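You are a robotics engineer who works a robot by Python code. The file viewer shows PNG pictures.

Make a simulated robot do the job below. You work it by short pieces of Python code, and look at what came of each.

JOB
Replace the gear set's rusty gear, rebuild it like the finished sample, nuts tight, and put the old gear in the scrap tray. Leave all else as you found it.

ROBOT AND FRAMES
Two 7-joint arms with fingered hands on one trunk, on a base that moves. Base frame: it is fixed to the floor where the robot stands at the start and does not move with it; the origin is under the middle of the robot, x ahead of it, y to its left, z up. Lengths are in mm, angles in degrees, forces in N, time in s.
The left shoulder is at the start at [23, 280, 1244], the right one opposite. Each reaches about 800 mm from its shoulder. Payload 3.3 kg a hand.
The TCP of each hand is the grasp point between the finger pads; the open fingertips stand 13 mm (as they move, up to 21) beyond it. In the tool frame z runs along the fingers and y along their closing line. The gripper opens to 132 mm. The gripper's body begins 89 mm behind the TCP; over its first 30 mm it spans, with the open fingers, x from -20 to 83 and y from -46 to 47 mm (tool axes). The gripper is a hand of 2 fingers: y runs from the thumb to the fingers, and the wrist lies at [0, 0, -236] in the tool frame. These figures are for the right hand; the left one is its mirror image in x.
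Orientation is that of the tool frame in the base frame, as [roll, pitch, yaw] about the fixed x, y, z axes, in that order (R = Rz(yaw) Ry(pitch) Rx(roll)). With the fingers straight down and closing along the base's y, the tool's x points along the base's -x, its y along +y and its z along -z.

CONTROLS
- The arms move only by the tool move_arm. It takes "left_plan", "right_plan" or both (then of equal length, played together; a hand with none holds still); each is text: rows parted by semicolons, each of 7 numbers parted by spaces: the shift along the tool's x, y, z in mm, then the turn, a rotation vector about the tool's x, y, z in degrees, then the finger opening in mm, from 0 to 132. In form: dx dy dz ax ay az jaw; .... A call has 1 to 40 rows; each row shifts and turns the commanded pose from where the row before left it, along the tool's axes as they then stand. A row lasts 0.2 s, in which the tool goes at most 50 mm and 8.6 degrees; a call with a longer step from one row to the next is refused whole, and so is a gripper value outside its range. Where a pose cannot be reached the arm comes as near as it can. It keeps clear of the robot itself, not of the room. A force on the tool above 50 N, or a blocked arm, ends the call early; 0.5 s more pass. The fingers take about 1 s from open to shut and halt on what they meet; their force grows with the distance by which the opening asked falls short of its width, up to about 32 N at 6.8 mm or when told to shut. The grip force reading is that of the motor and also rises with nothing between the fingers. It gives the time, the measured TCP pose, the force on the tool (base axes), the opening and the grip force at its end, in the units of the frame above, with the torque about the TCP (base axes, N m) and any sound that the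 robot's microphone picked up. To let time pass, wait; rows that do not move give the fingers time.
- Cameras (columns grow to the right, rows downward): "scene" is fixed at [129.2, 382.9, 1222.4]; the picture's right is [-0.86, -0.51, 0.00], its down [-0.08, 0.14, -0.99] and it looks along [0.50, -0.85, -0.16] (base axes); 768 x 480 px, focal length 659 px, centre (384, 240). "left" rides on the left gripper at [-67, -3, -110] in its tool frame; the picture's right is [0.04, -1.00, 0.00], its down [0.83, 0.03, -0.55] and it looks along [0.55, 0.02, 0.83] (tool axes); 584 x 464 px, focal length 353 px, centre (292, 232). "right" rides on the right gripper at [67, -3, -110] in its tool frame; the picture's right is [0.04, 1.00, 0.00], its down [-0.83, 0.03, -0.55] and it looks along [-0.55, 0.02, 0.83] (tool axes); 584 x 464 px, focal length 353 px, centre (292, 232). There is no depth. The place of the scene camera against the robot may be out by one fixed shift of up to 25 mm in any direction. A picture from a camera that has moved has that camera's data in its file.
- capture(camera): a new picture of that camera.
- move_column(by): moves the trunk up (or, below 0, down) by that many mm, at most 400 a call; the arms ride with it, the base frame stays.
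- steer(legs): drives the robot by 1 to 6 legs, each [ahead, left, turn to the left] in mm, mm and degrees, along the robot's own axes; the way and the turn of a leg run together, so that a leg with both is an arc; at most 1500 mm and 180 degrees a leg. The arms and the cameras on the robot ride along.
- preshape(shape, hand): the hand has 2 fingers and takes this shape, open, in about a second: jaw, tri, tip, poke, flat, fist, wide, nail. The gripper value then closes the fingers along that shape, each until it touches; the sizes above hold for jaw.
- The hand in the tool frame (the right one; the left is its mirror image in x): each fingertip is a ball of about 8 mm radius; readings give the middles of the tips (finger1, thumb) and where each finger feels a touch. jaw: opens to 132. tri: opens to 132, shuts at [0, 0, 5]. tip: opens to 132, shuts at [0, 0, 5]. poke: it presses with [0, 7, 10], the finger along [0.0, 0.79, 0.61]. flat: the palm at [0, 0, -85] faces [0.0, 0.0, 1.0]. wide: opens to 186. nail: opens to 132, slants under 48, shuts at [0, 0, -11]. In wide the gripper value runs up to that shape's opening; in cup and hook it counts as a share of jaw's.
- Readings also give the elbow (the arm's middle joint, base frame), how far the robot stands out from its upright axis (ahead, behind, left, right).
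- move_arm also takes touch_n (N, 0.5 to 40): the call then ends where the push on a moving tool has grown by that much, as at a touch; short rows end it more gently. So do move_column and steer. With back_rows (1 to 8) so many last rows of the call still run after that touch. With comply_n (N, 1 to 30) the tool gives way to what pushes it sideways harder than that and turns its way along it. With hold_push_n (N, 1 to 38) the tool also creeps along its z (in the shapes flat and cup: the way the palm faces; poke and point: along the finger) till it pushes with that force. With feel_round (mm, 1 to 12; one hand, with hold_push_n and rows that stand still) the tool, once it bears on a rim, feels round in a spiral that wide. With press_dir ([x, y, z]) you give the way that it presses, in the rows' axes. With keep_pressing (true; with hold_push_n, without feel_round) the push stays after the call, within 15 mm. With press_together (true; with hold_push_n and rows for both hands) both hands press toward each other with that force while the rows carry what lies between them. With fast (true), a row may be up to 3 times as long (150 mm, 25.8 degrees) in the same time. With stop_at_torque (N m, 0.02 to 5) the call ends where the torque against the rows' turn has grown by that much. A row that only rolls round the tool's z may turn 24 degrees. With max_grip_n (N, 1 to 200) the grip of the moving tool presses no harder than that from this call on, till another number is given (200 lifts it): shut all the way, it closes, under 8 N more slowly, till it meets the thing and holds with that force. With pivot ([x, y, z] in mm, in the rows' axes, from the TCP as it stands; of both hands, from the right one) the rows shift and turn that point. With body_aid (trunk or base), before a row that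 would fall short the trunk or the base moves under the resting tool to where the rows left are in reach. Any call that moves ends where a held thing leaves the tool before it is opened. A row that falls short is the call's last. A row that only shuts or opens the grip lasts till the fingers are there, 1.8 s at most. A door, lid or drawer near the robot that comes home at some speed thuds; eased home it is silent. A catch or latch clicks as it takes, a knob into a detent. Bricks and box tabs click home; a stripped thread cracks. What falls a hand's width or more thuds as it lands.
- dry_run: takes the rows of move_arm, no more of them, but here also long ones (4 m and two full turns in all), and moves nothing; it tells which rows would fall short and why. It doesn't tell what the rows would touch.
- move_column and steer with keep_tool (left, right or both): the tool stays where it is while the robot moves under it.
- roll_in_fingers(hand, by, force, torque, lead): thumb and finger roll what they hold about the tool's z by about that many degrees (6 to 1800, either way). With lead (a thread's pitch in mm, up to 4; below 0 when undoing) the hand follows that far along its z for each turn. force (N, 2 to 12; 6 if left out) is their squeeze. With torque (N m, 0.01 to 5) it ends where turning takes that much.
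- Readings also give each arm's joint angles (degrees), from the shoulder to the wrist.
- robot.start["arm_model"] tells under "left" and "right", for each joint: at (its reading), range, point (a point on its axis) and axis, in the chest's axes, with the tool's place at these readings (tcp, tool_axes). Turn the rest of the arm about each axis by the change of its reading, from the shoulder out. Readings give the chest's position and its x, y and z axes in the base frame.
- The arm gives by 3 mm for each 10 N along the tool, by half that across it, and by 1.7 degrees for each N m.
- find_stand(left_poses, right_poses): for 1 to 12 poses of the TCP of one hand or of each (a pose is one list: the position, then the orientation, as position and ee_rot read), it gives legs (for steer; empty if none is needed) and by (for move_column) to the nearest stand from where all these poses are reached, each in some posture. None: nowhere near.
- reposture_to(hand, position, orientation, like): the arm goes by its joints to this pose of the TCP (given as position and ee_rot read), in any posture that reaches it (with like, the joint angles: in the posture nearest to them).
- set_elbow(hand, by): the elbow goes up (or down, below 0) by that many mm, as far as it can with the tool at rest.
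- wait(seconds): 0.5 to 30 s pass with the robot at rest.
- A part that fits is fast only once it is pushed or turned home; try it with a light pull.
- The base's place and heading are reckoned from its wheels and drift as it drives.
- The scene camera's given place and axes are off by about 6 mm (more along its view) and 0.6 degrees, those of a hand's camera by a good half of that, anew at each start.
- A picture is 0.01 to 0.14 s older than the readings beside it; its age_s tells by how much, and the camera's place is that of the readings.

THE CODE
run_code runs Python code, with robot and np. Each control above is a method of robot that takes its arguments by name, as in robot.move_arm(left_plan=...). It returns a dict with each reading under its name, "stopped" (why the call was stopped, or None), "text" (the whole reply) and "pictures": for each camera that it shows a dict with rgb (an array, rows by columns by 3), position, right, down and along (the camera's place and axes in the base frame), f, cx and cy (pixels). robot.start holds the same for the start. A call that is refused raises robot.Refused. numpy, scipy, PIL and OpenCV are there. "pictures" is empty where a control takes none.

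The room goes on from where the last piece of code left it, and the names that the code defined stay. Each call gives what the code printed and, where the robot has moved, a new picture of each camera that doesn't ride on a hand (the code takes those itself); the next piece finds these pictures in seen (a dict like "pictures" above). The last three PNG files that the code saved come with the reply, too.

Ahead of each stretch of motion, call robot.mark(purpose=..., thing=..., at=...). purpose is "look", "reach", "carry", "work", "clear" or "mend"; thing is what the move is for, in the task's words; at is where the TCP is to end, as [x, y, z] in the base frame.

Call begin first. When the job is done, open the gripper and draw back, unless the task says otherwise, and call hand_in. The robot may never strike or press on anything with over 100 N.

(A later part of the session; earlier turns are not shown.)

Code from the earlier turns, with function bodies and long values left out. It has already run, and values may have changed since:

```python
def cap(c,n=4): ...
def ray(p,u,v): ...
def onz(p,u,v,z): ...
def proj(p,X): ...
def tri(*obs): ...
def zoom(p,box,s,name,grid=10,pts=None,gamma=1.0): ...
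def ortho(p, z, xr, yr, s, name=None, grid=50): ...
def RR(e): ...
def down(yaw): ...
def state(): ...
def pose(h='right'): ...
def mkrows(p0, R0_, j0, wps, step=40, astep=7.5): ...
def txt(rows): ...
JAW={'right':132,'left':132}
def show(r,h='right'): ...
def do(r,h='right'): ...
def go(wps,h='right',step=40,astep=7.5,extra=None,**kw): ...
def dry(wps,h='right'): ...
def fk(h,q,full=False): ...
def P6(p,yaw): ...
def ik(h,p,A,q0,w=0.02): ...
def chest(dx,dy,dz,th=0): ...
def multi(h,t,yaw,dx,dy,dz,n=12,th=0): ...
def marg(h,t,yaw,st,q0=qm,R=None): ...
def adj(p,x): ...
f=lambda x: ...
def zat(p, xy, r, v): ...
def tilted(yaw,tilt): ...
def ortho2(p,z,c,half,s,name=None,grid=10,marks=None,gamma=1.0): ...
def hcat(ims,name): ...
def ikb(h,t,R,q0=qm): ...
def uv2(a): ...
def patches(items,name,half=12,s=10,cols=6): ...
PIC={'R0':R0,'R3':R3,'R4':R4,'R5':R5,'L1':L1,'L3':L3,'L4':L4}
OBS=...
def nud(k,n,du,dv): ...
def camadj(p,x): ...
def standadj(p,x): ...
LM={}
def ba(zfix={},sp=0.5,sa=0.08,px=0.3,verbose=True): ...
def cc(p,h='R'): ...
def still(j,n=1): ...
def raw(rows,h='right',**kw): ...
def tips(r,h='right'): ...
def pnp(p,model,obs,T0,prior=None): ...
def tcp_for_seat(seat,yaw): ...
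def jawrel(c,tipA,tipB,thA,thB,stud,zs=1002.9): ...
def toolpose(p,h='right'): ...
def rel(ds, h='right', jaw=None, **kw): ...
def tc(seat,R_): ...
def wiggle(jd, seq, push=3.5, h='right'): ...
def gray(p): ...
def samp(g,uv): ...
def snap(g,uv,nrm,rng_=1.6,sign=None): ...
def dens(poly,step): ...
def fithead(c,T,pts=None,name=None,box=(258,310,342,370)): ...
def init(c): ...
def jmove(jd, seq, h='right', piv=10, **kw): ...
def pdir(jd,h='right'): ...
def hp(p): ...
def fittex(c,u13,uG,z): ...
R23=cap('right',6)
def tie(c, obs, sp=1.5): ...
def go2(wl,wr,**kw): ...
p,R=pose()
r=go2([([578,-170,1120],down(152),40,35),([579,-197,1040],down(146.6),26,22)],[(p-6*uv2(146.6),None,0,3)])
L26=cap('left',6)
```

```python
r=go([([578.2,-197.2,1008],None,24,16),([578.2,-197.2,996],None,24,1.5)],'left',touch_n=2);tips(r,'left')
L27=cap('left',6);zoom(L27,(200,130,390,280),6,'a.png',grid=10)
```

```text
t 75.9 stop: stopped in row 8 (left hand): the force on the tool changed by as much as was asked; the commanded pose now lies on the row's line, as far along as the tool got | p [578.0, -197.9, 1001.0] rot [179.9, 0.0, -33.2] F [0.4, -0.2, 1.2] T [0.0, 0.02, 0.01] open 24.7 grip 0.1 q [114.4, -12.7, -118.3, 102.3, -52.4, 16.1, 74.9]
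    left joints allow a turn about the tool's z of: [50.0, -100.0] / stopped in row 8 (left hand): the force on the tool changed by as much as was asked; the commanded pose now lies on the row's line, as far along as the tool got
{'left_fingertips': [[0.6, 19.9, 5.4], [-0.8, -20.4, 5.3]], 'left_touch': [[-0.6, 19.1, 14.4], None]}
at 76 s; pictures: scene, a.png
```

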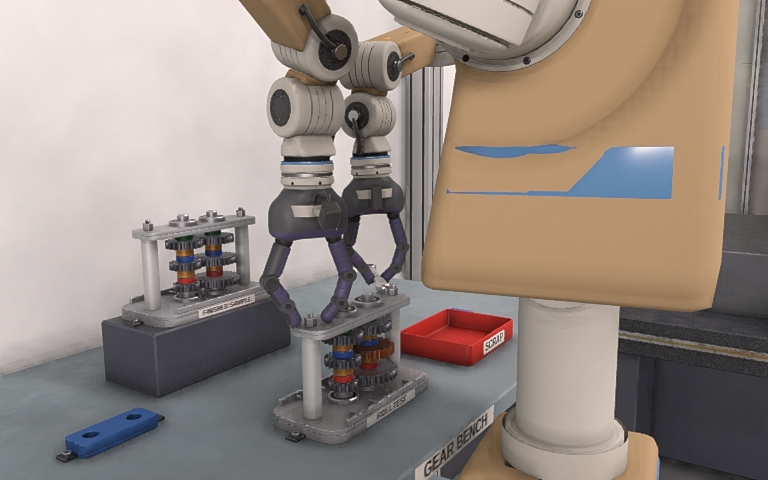

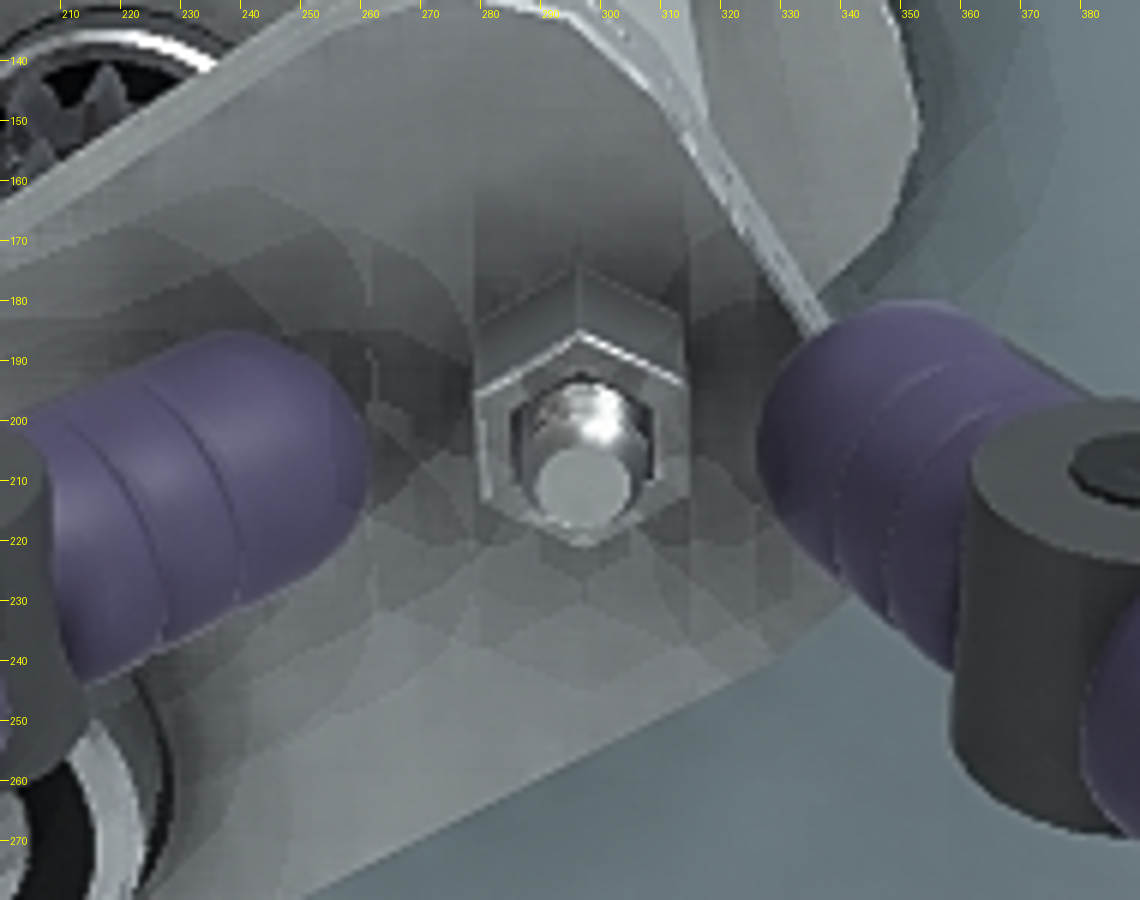

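```python
robot.mark(purpose='work',thing='left nut',at=[578,-197,1002])
r=raw([[-1.2,-1.0,-0.7,0,0,0,19]],'left')
r=do(robot.roll_in_fingers(hand='left',by=-90,force=12,torque=1.5,lead=-1.25),'left');tips(r,'left')
L28=cap('left',6);zoom(L28,(200,130,390,280),6,'a.png',grid=10)
```

```text
t 76.6 stop: None | p [578.8, -197.5, 1006.8] rot [179.9, -0.2, -33.3] F [-0.4, -3.0, 6.9] T [-0.02, -0.02, 0.04] open 16.4 grip 0.0 q [114.8, -12.3, -118.0, 102.7, -52.4, 16.2, 75.0]
    left joints allow a turn about the tool's z of: [50.0, -100.0]
t 88.3 stop: the grip shut on nothing | p [582.5, -195.9, 1011.1] rot [-179.7, 0.3, -33.3] F [0.2, 0.9, 1.2] T [0.0, 0.03, 0.0] open 0.8 grip 5.3 q [112.9, -11.5, -114.4, 101.2, -57.9, 16.4, 73.0]
    fingers rolled: -60.0 / strokes: 1 / stopped: the grip shut on nothing
{'left_fingertips': [[0.6, 10.2, 4.9], [0.4, -6.7, 3.1]], 'left_touch': [[-2.3, 8.3, 14.5], [-1.6, -2.5, 8.0]]}
at 88 s; pictures: scene, a.png
```

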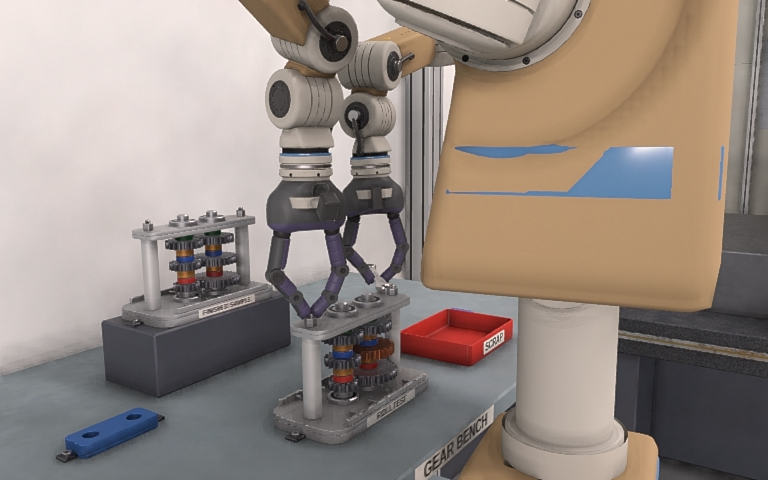

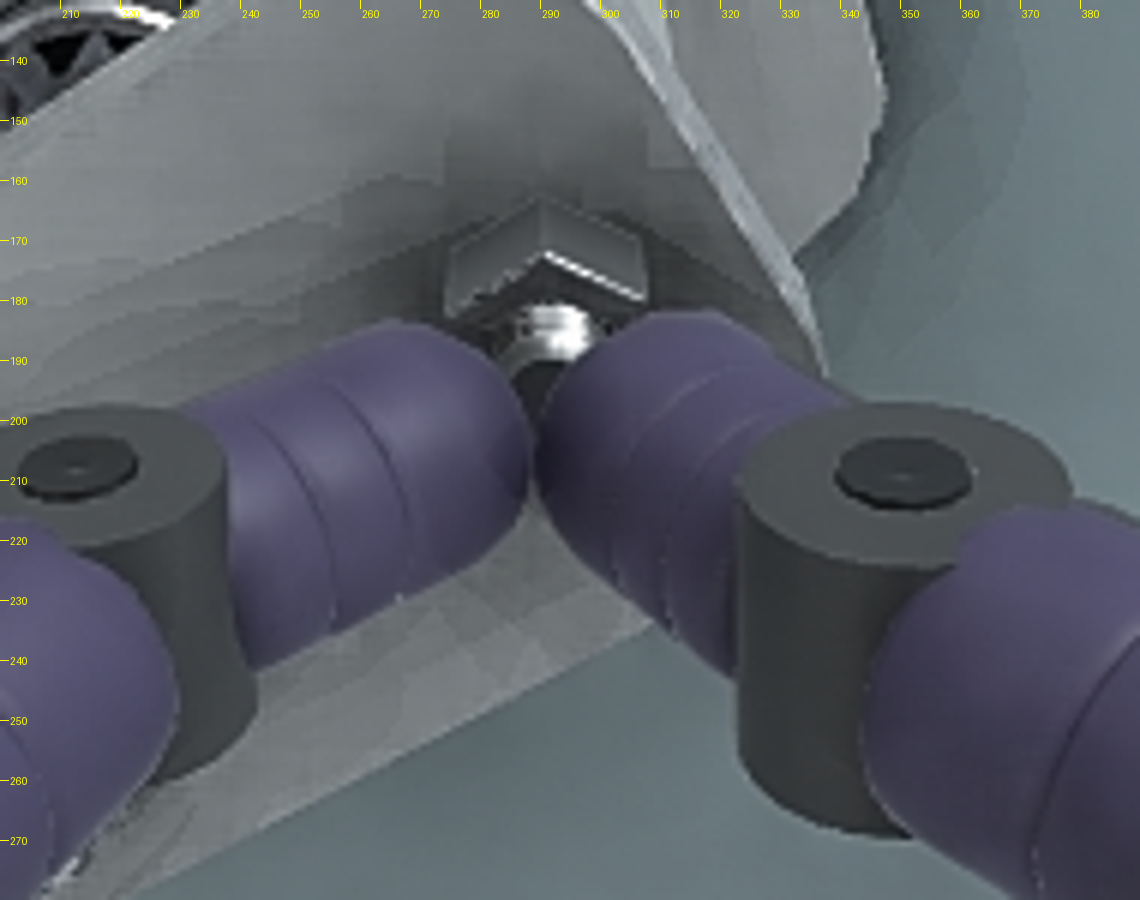

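```python
robot.mark(purpose='mend',thing='left nut',at=[578,-196.5,1002.3])
p,R=pose('left')
c=cc(L28,'L');print('nut',onz(c,290.5,190.3,998))
r=go([([580,-196.5,1013],None,23),([577.8,-196.2,1010],None,23),([577.8,-196.2,1002.8],None,23,2.5)],'left',extra=still(23,1));tips(r,'left')
L29=cap('left',6);zoom(L29,(200,130,390,280),6,'a.png',grid=10)
```

```text
nut [ 578.3 -195.3  998. ]
t 89.8 stop: None | p [575.6, -198.4, 1002.7] rot [-179.7, 0.3, -33.3] F [0.6, 0.2, 2.0] T [-0.03, 0.01, 0.03] open 24.1 grip 0.1 q [111.7, -11.9, -114.8, 101.8, -57.7, 14.7, 73.8]
    left joints allow a turn about the tool's z of: [70.0, -100.0]
{'left_fingertips': [[-0.1, 19.2, 5.1], [-0.5, -20.5, 4.2]], 'left_touch': [[2.2, 18.6, 14.2], None]}
at 90 s; pictures: scene, a.png
```

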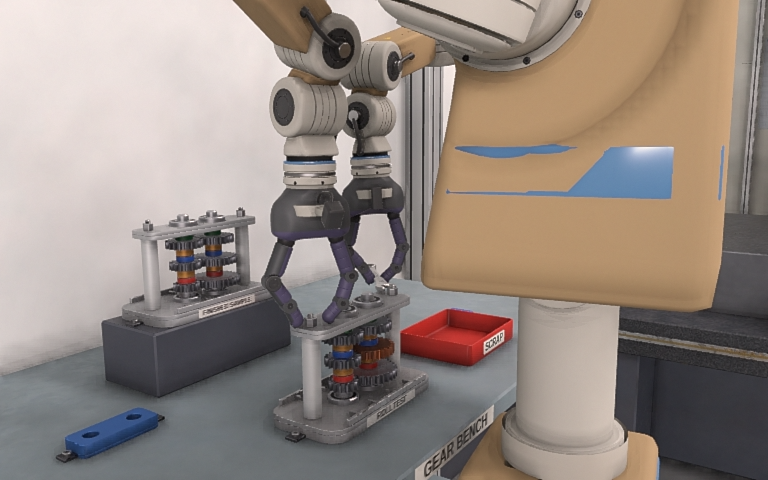

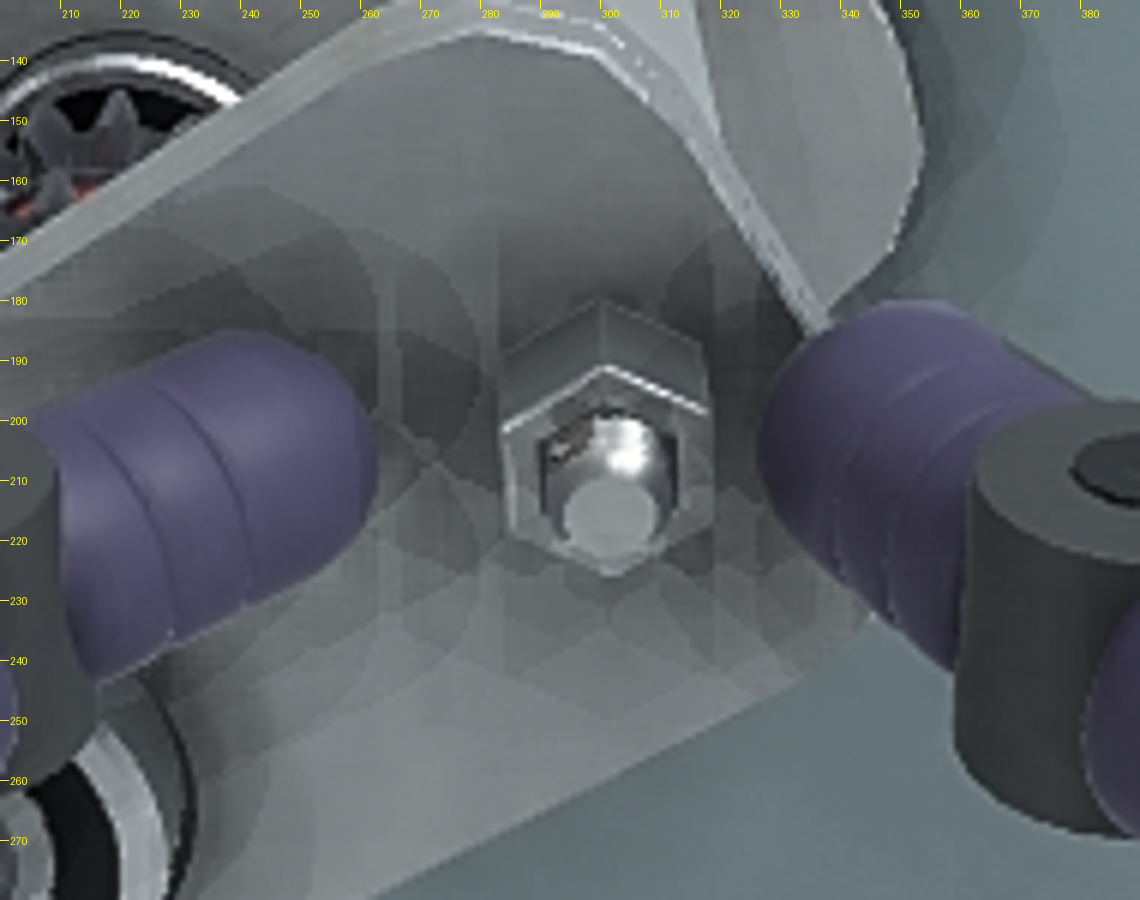

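```python
r=raw([[0.5,-2.3,-1.3,0,0,0,23],[0,0,0,0,0,0,23]],'left');tips(r,'left')
r=raw(still(0,2),'left',max_grip_n=20);tips(r,'left')
L30=cap('left',6);zoom(L30,(200,130,390,280),6,'a.png',grid=10);S30=cap('scene',6);zoom(S30,(280,290,350,340),14,'b.png')
```

```text
t 90.3 stop: None | p [576.8, -195.8, 1002.5] rot [-179.7, 0.3, -33.3] F [0.6, -0.8, 0.2] T [-0.02, -0.01, -0.01] open 23.5 grip 0.0 q [111.8, -11.5, -115.0, 101.7, -57.7, 14.9, 73.3]
    left joints allow a turn about the tool's z of: [80.0, -100.0]
{'left_fingertips': [[-0.1, 19.2, 5.1], [-0.5, -20.5, 4.2]]}
t 91.8 stop: None | p [577.3, -197.7, 1005.0] rot [-179.8, 0.3, -33.3] F [-3.3, -2.4, 9.5] T [0.03, 0.01, 0.01] open 11.6 grip 20.0 q [112.1, -11.5, -114.7, 101.7, -57.7, 15.3, 73.3]
    left joints allow a turn about the tool's z of: [80.0, -100.0]
{'left_fingertips': [[-1.1, 7.5, 2.7], [0.3, -7.9, 1.4]], 'left_touch': [[1.6, 5.9, 9.9], [-0.4, -8.8, 9.8]]}
at 92 s; pictures: scene, a.png, b.png
```

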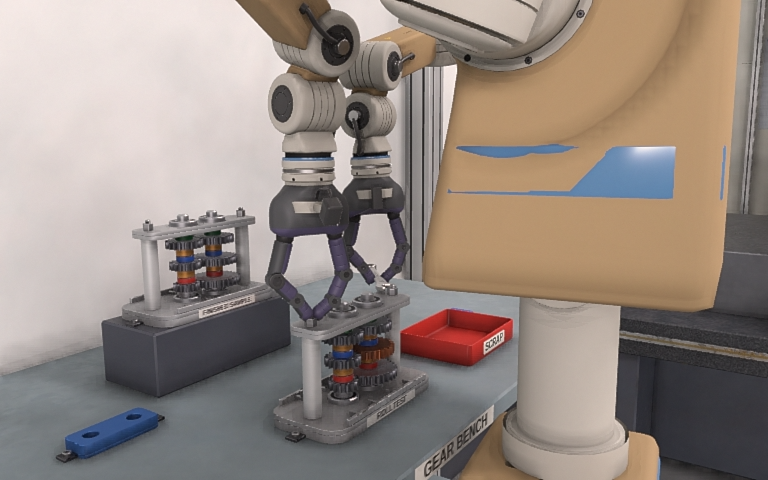

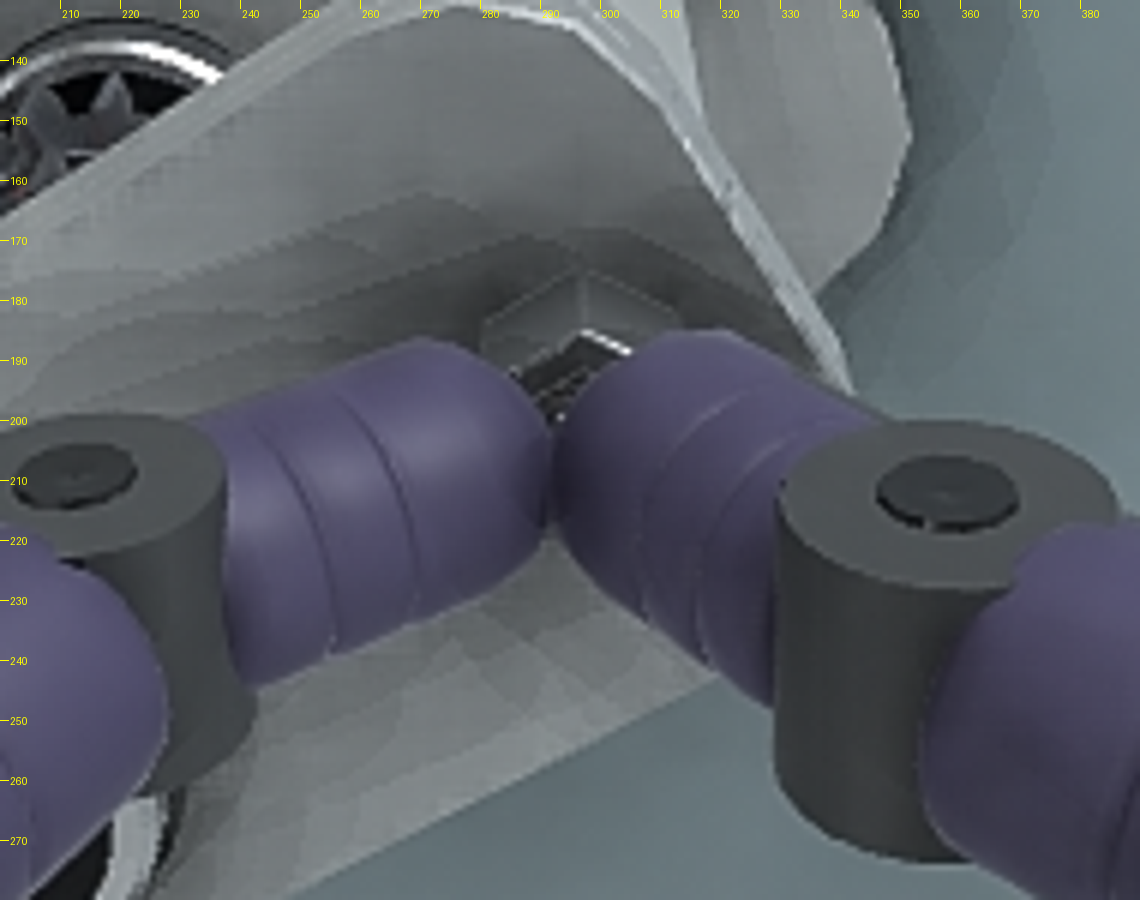

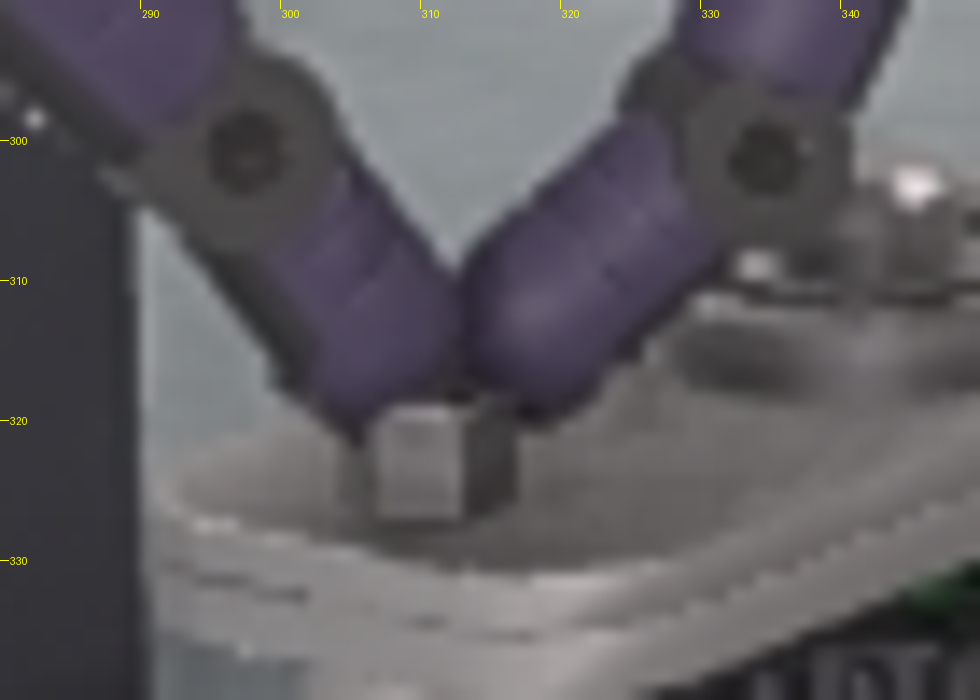

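```python
robot.mark(purpose='mend',thing='left nut',at=[578.4,-196.5,986])
r=go([([578,-197,1012],None,24),([578.4,-196.5,1022],down(86.6),24)],'left',astep=8.4)
r=do(robot.preshape(shape='nail',hand='left'),'left');JAW['left']=132
r=raw([[0,0,0,0,0,0,24]]+[[0,0,7,0,0,0,24]]*3,'left');tips(r,'left')
L31=cap('left',6);zoom(L31,(150,100,440,464),3,'a.png',grid=20,pts=proj(cc(L31,'L'),np.array([LM[n] for n in ['studL','shL','shR','studR']])))
```

```text
t 94.1 stop: None | p [577.9, -193.0, 1020.3] rot [-179.9, 0.2, -93.2] F [0.0, -0.6, 0.1] T [0.02, -0.04, -0.01] open 25.3 grip 0.1 q [120.2, -12.6, -119.7, 104.4, -48.3, 19.7, 17.1]
    left joints allow a turn about the tool's z of: [30.0, -160.0]
t 95.0 stop: None | p [578.9, -194.0, 1020.4] rot [179.9, 0.2, -93.1] F [-0.6, 0.4, 0.0] T [0.01, 0.0, 0.0] open 126.6 grip 0.1 q [120.1, -12.7, -119.7, 104.3, -48.3, 19.7, 17.2]
t 98.2 stop: None | p [578.6, -194.1, 998.4] rot [179.9, 0.1, -93.1] F [0.1, 0.4, 0.2] T [0.01, 0.01, 0.02] open 22.4 grip 0.1 q [114.8, -13.0, -119.9, 102.8, -50.8, 15.8, 15.7]
    left joints allow a turn about the tool's z of: [50.0, -160.0]
{'left_fingertips': [[-0.3, 20.4, -11.0], [0.2, -21.3, -11.2]]}
at 98 s; pictures: scene, a.png
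```

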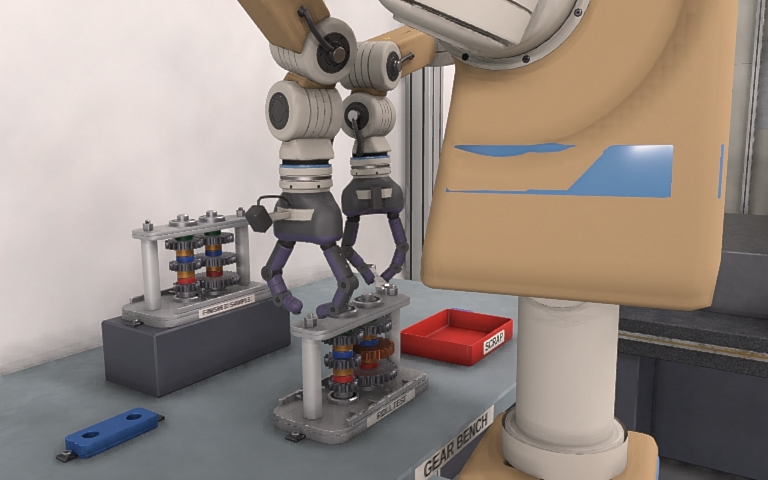

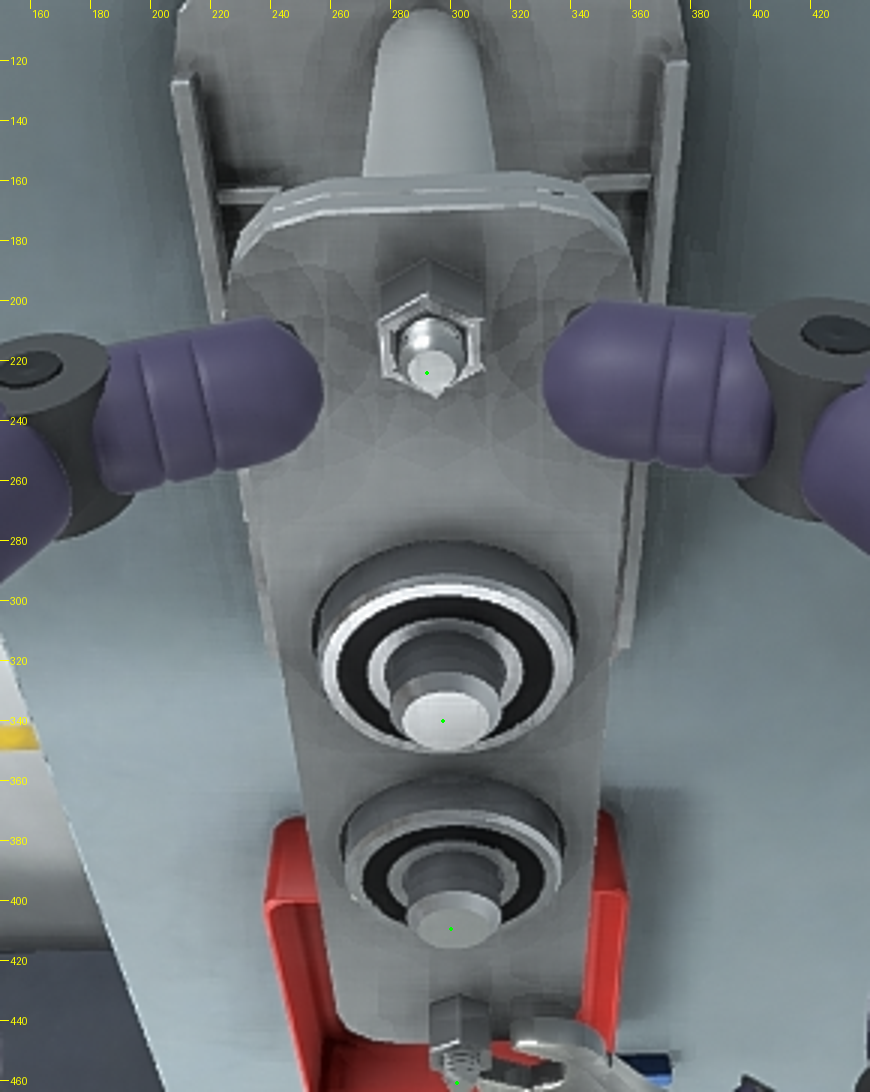

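```python
c=cc(L31,'L');p,R=pose('left')
Rt=R;tp=c['position']
n=onz(c,294,223.7,1002);m=onz(c,294.3,228,p[2]+11.1);print(n,m,n-m)
d=np.r_[(n-m)[:2],0]
r=rel([(d+[0,0,-4],1),([0,0,-14],9)],'left',touch_n=2.5);tips(r,'left')
L32=cap('left',6);zoom(L32,(200,160,390,300),6,'a.png',grid=10)
```

```text
[ 579.2 -196.3 1002. ] [ 579.5 -193.3 1009.5] [-0.3 -3.  -7.5]
t 100.5 stop: stopped in row 9 (left hand): the force on the tool changed by as much as was asked; the commanded pose now lies on the row's line, as far along as the tool got | p [578.8, -198.6, 986.0] rot [-180.0, 0.2, -93.1] F [0.8, 0.3, 1.9] T [0.01, 0.0, -0.02] open 22.8 grip 0.1 q [110.6, -13.2, -118.5, 100.8, -54.2, 13.3, 14.0]
    left joints allow a turn about the tool's z of: [50.0, -170.0] / stopped in row 9 (left hand): the force on the tool changed by as much as was asked; the commanded pose now lies on the row's line, as far along as the tool got
{'left_fingertips': [[-0.3, 20.4, -11.0], [0.2, -21.3, -11.2]], 'left_touch': [[1.2, 16.5, -2.7], [0.9, -18.4, -3.0]]}
at 101 s; pictures: scene, a.png
```

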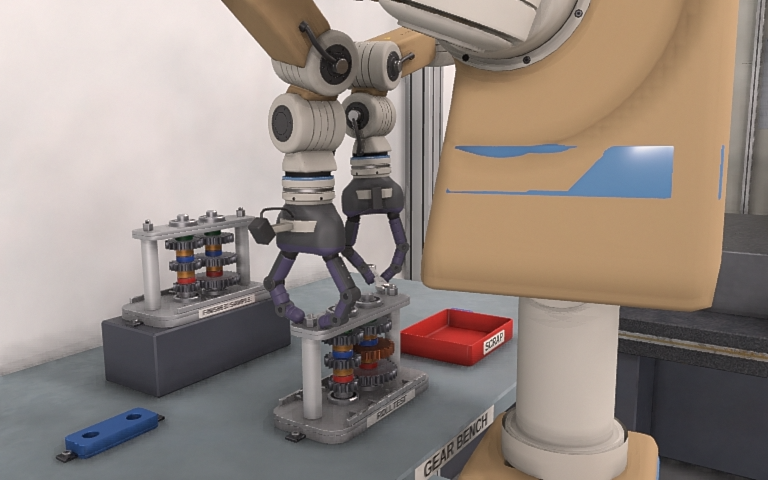

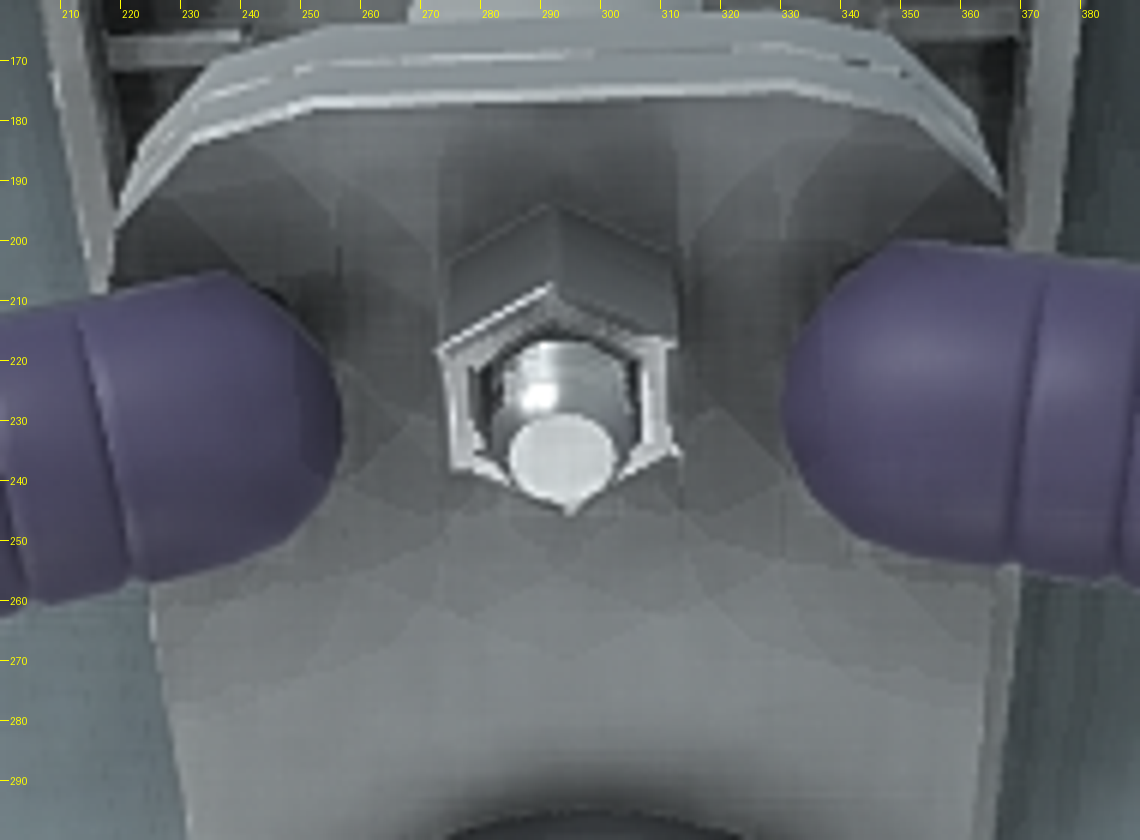

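```python
robot.mark(purpose='work',thing='left nut',at=[578.8,-197,986])
r=raw([[-1.0,0,0,0,0,0,0]]+still(0,3),'left',max_grip_n=14,hold_push_n=3);tips(r,'left')
L33=cap('left',6);zoom(L33,(200,160,390,300),6,'a.png',grid=10);S33=cap('scene',6);zoom(S33,(280,290,350,340),14,'b.png')
```

```text
t 102.8 stop: None | p [577.6, -198.1, 984.3] rot [179.9, 0.2, -93.1] F [-0.8, -2.9, 3.6] T [0.02, 0.0, 0.02] open 10.8 grip 13.9 q [110.5, -13.1, -118.7, 100.9, -54.1, 13.2, 13.8]
    left joints allow a turn about the tool's z of: [60.0, -170.0]
{'left_fingertips': [[0.5, 13.2, -12.5], [0.5, -14.0, -12.3]], 'left_touch': [[-0.9, 7.6, -8.7], [-1.3, -8.1, -10.3]]}
at 103 s; pictures: scene, a.png, b.png
```

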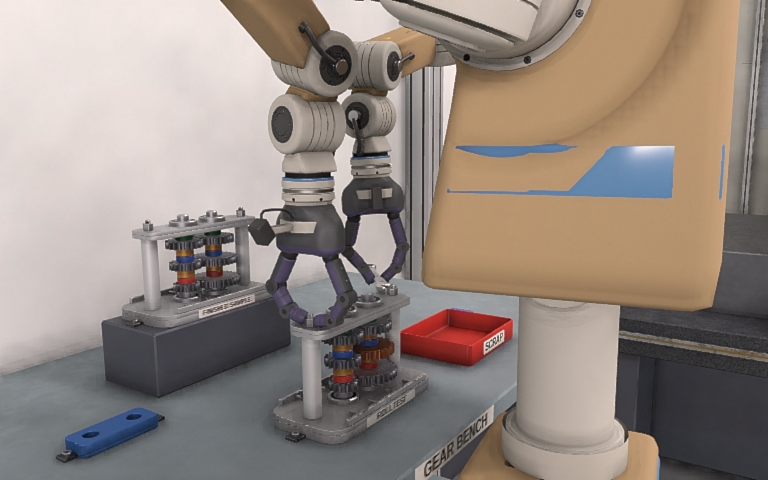

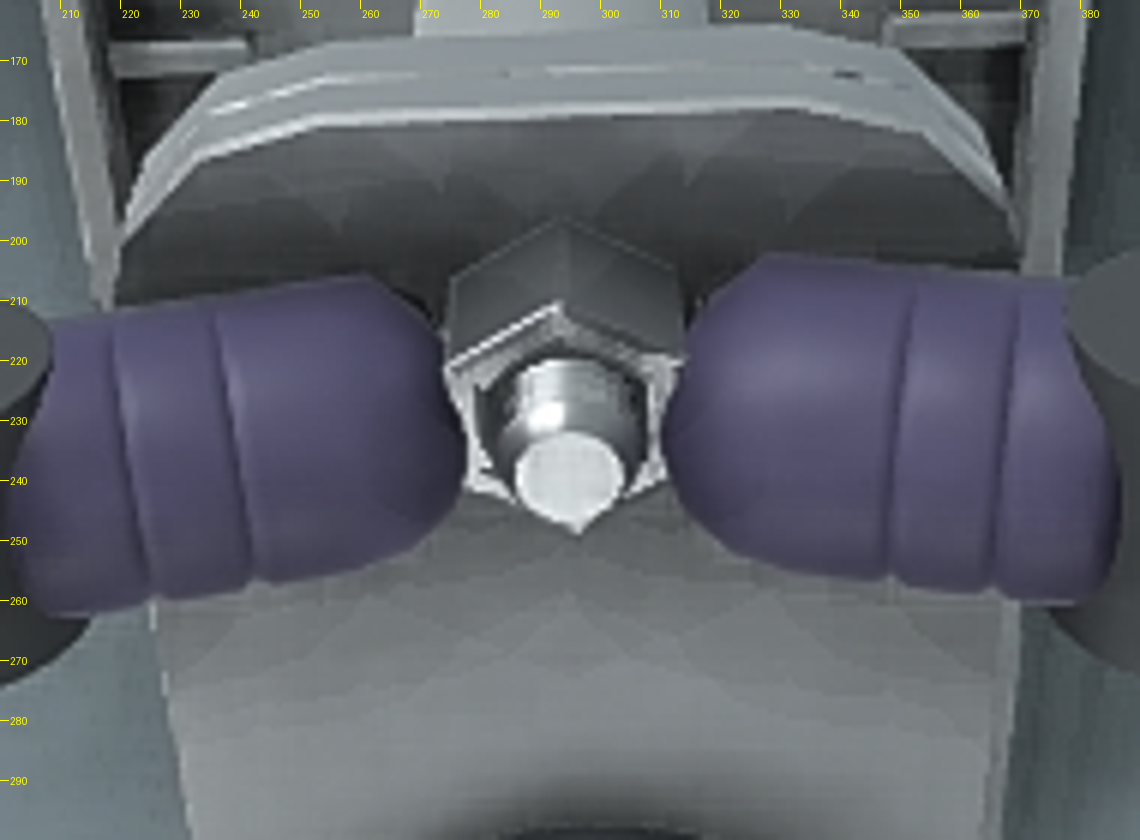

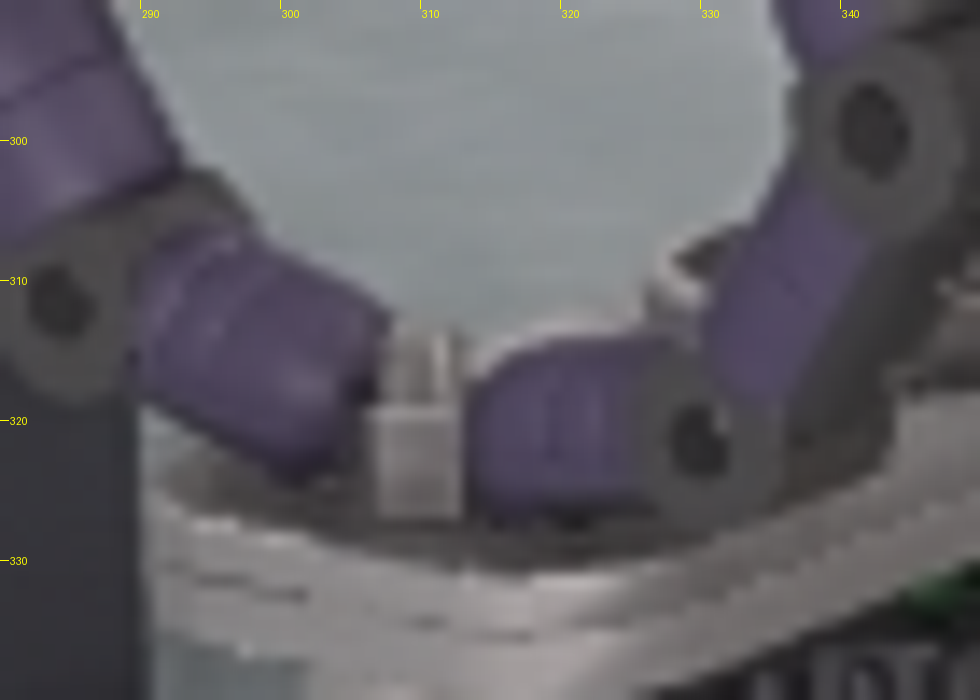

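```python
r=raw(still(0,2)+[[0,0,0,0,0,-3,0]]*5,'left',max_grip_n=200,hold_push_n=3);tips(r,'left')
L34=cap('left',6);zoom(L34,(200,160,390,300),6,'a.png',grid=10)
```

```text
t 104.5 stop: None | p [578.7, -196.5, 984.3] rot [179.7, 0.1, -78.6] F [-1.9, -1.7, 0.7] T [-0.01, 0.03, -0.03] open 9.4 grip 31.8 q [108.6, -12.0, -116.7, 100.3, -56.9, 12.5, 26.9]
    left joints allow a turn about the tool's z of: [70.0, -150.0]
{'left_fingertips': [[-0.2, 13.4, -11.3], [-0.2, -13.8, -11.8]], 'left_touch': [[-1.3, 8.6, -5.7], [-0.9, -8.3, -7.9]]}
at 104 s; pictures: scene, a.png
```

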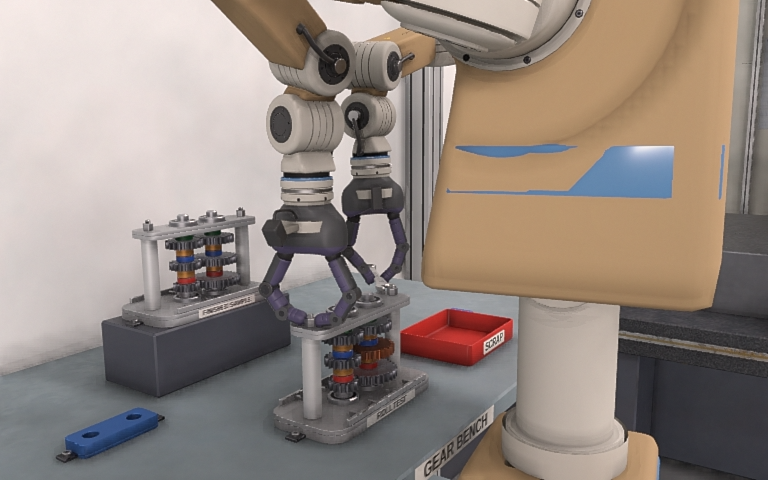

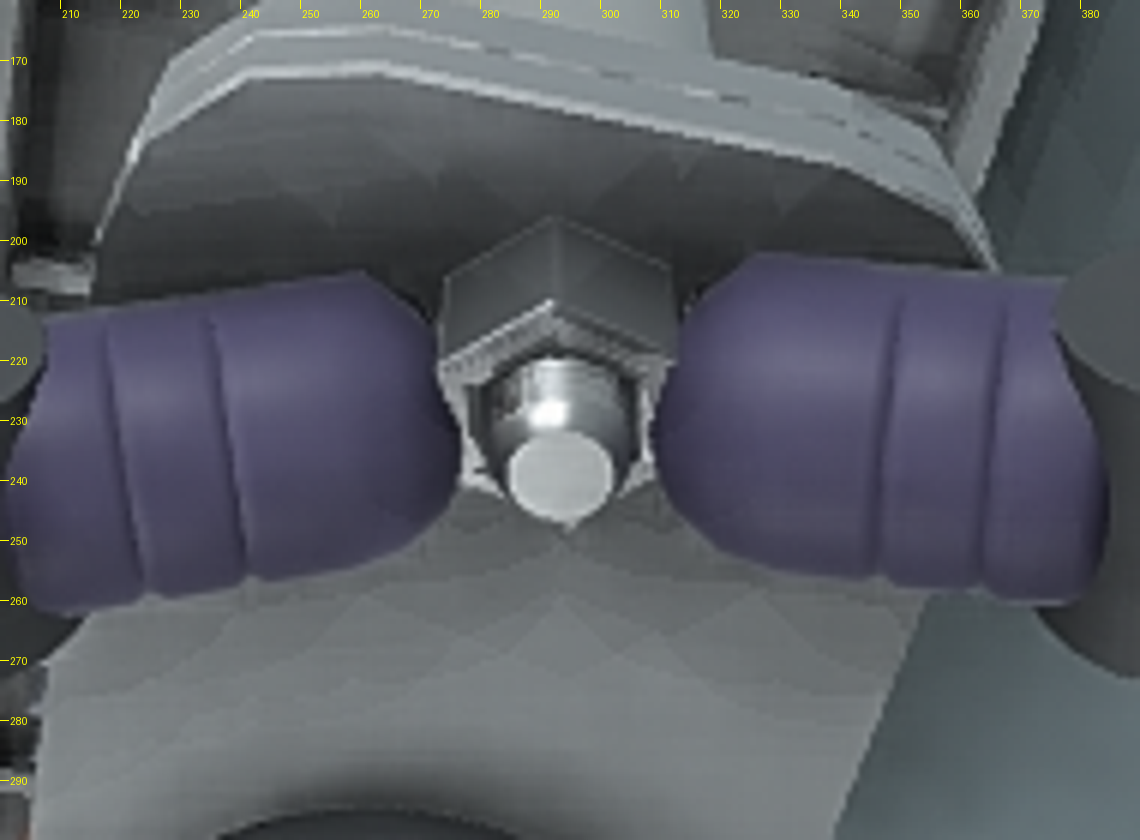

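```python
r=raw([[0,0,0,0,0,3.5,0]]*3+[[0,0,0,0,0,1.5,0]]*12,'left',stop_at_torque=0.15);tips(r,'left')
L35=cap('left',6);zoom(L35,(200,160,390,300),6,'a.png',grid=10)
hcat([ortho2(cc(q,'L'),998,(578.5,-196.5),13,18,grid=5) for q in (L33,L34,L35)],'b.png')
```

```text
t 107.9 stop: None | p [578.0, -196.6, 984.2] rot [-179.9, -0.3, -106.7] F [-1.0, -2.8, 2.6] T [0.04, -0.03, 0.04] open 9.5 grip 31.9 q [111.1, -12.9, -119.4, 101.5, -52.6, 13.2, 0.6]
    left joints allow a turn about the tool's z of: [40.0, -180.0]
{'left_fingertips': [[-0.2, 13.4, -11.3], [-0.2, -13.8, -11.8]], 'left_touch': [[-2.0, 7.9, -5.5], [-1.6, -8.2, -7.3]]}
at 108 s; pictures: scene, a.png, b.png
```

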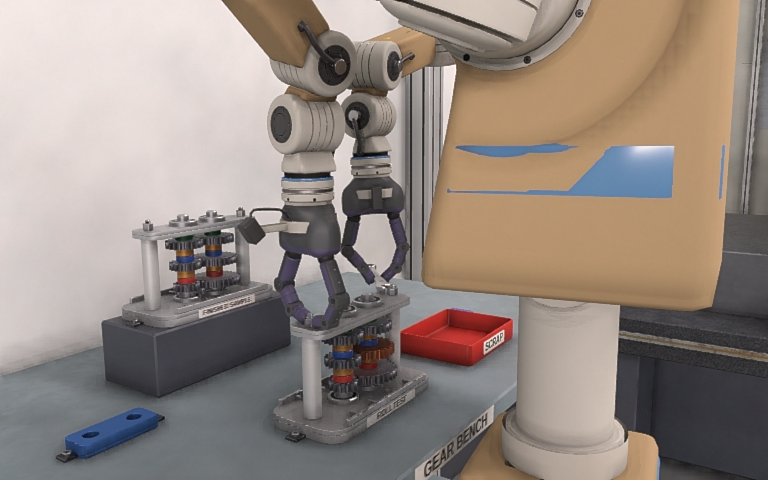

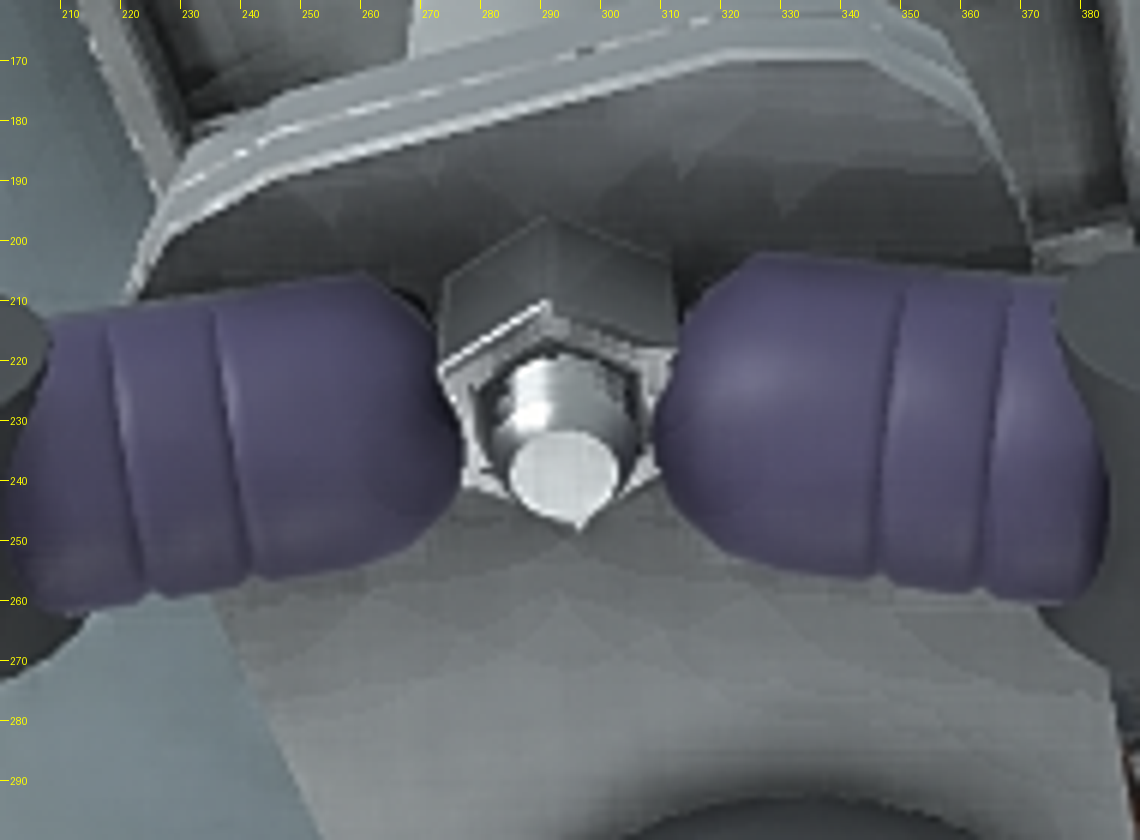

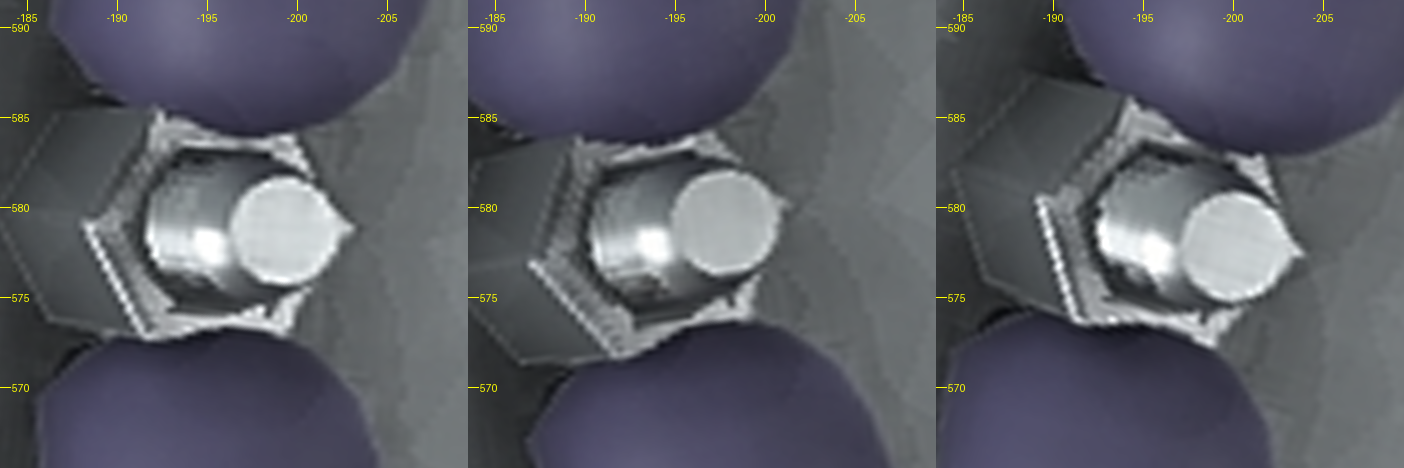

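```python
r=raw([[0,0,0,0,0,2.5,0]]*15,'left',stop_at_torque=0.12);tips(r,'left')
L36=cap('left',6);zoom(L36,(200,160,390,300),6,'a.png',grid=10)
hcat([ortho2(cc(q,'L'),998,(578.5,-196.5),13,18,grid=5) for q in (L27,L29,L36)],'b.png')
```

```text
t 111.2 stop: None | p [578.5, -195.0, 984.6] rot [-179.9, -0.2, -144.2] F [0.7, 0.4, 1.6] T [0.03, 0.06, 0.09] open 8.2 grip 31.9 q [110.9, -12.9, -119.3, 101.4, -53.0, 13.3, -36.9]
    left joints allow a turn about the tool's z of: [50.0, -220.0]
{'left_fingertips': [[-0.5, 12.0, -11.5], [-0.1, -11.9, -11.3]], 'left_touch': [[0.4, 5.8, -5.8], [-0.2, -7.3, -7.3]]}
at 111 s; pictures: scene, a.png, b.png
```

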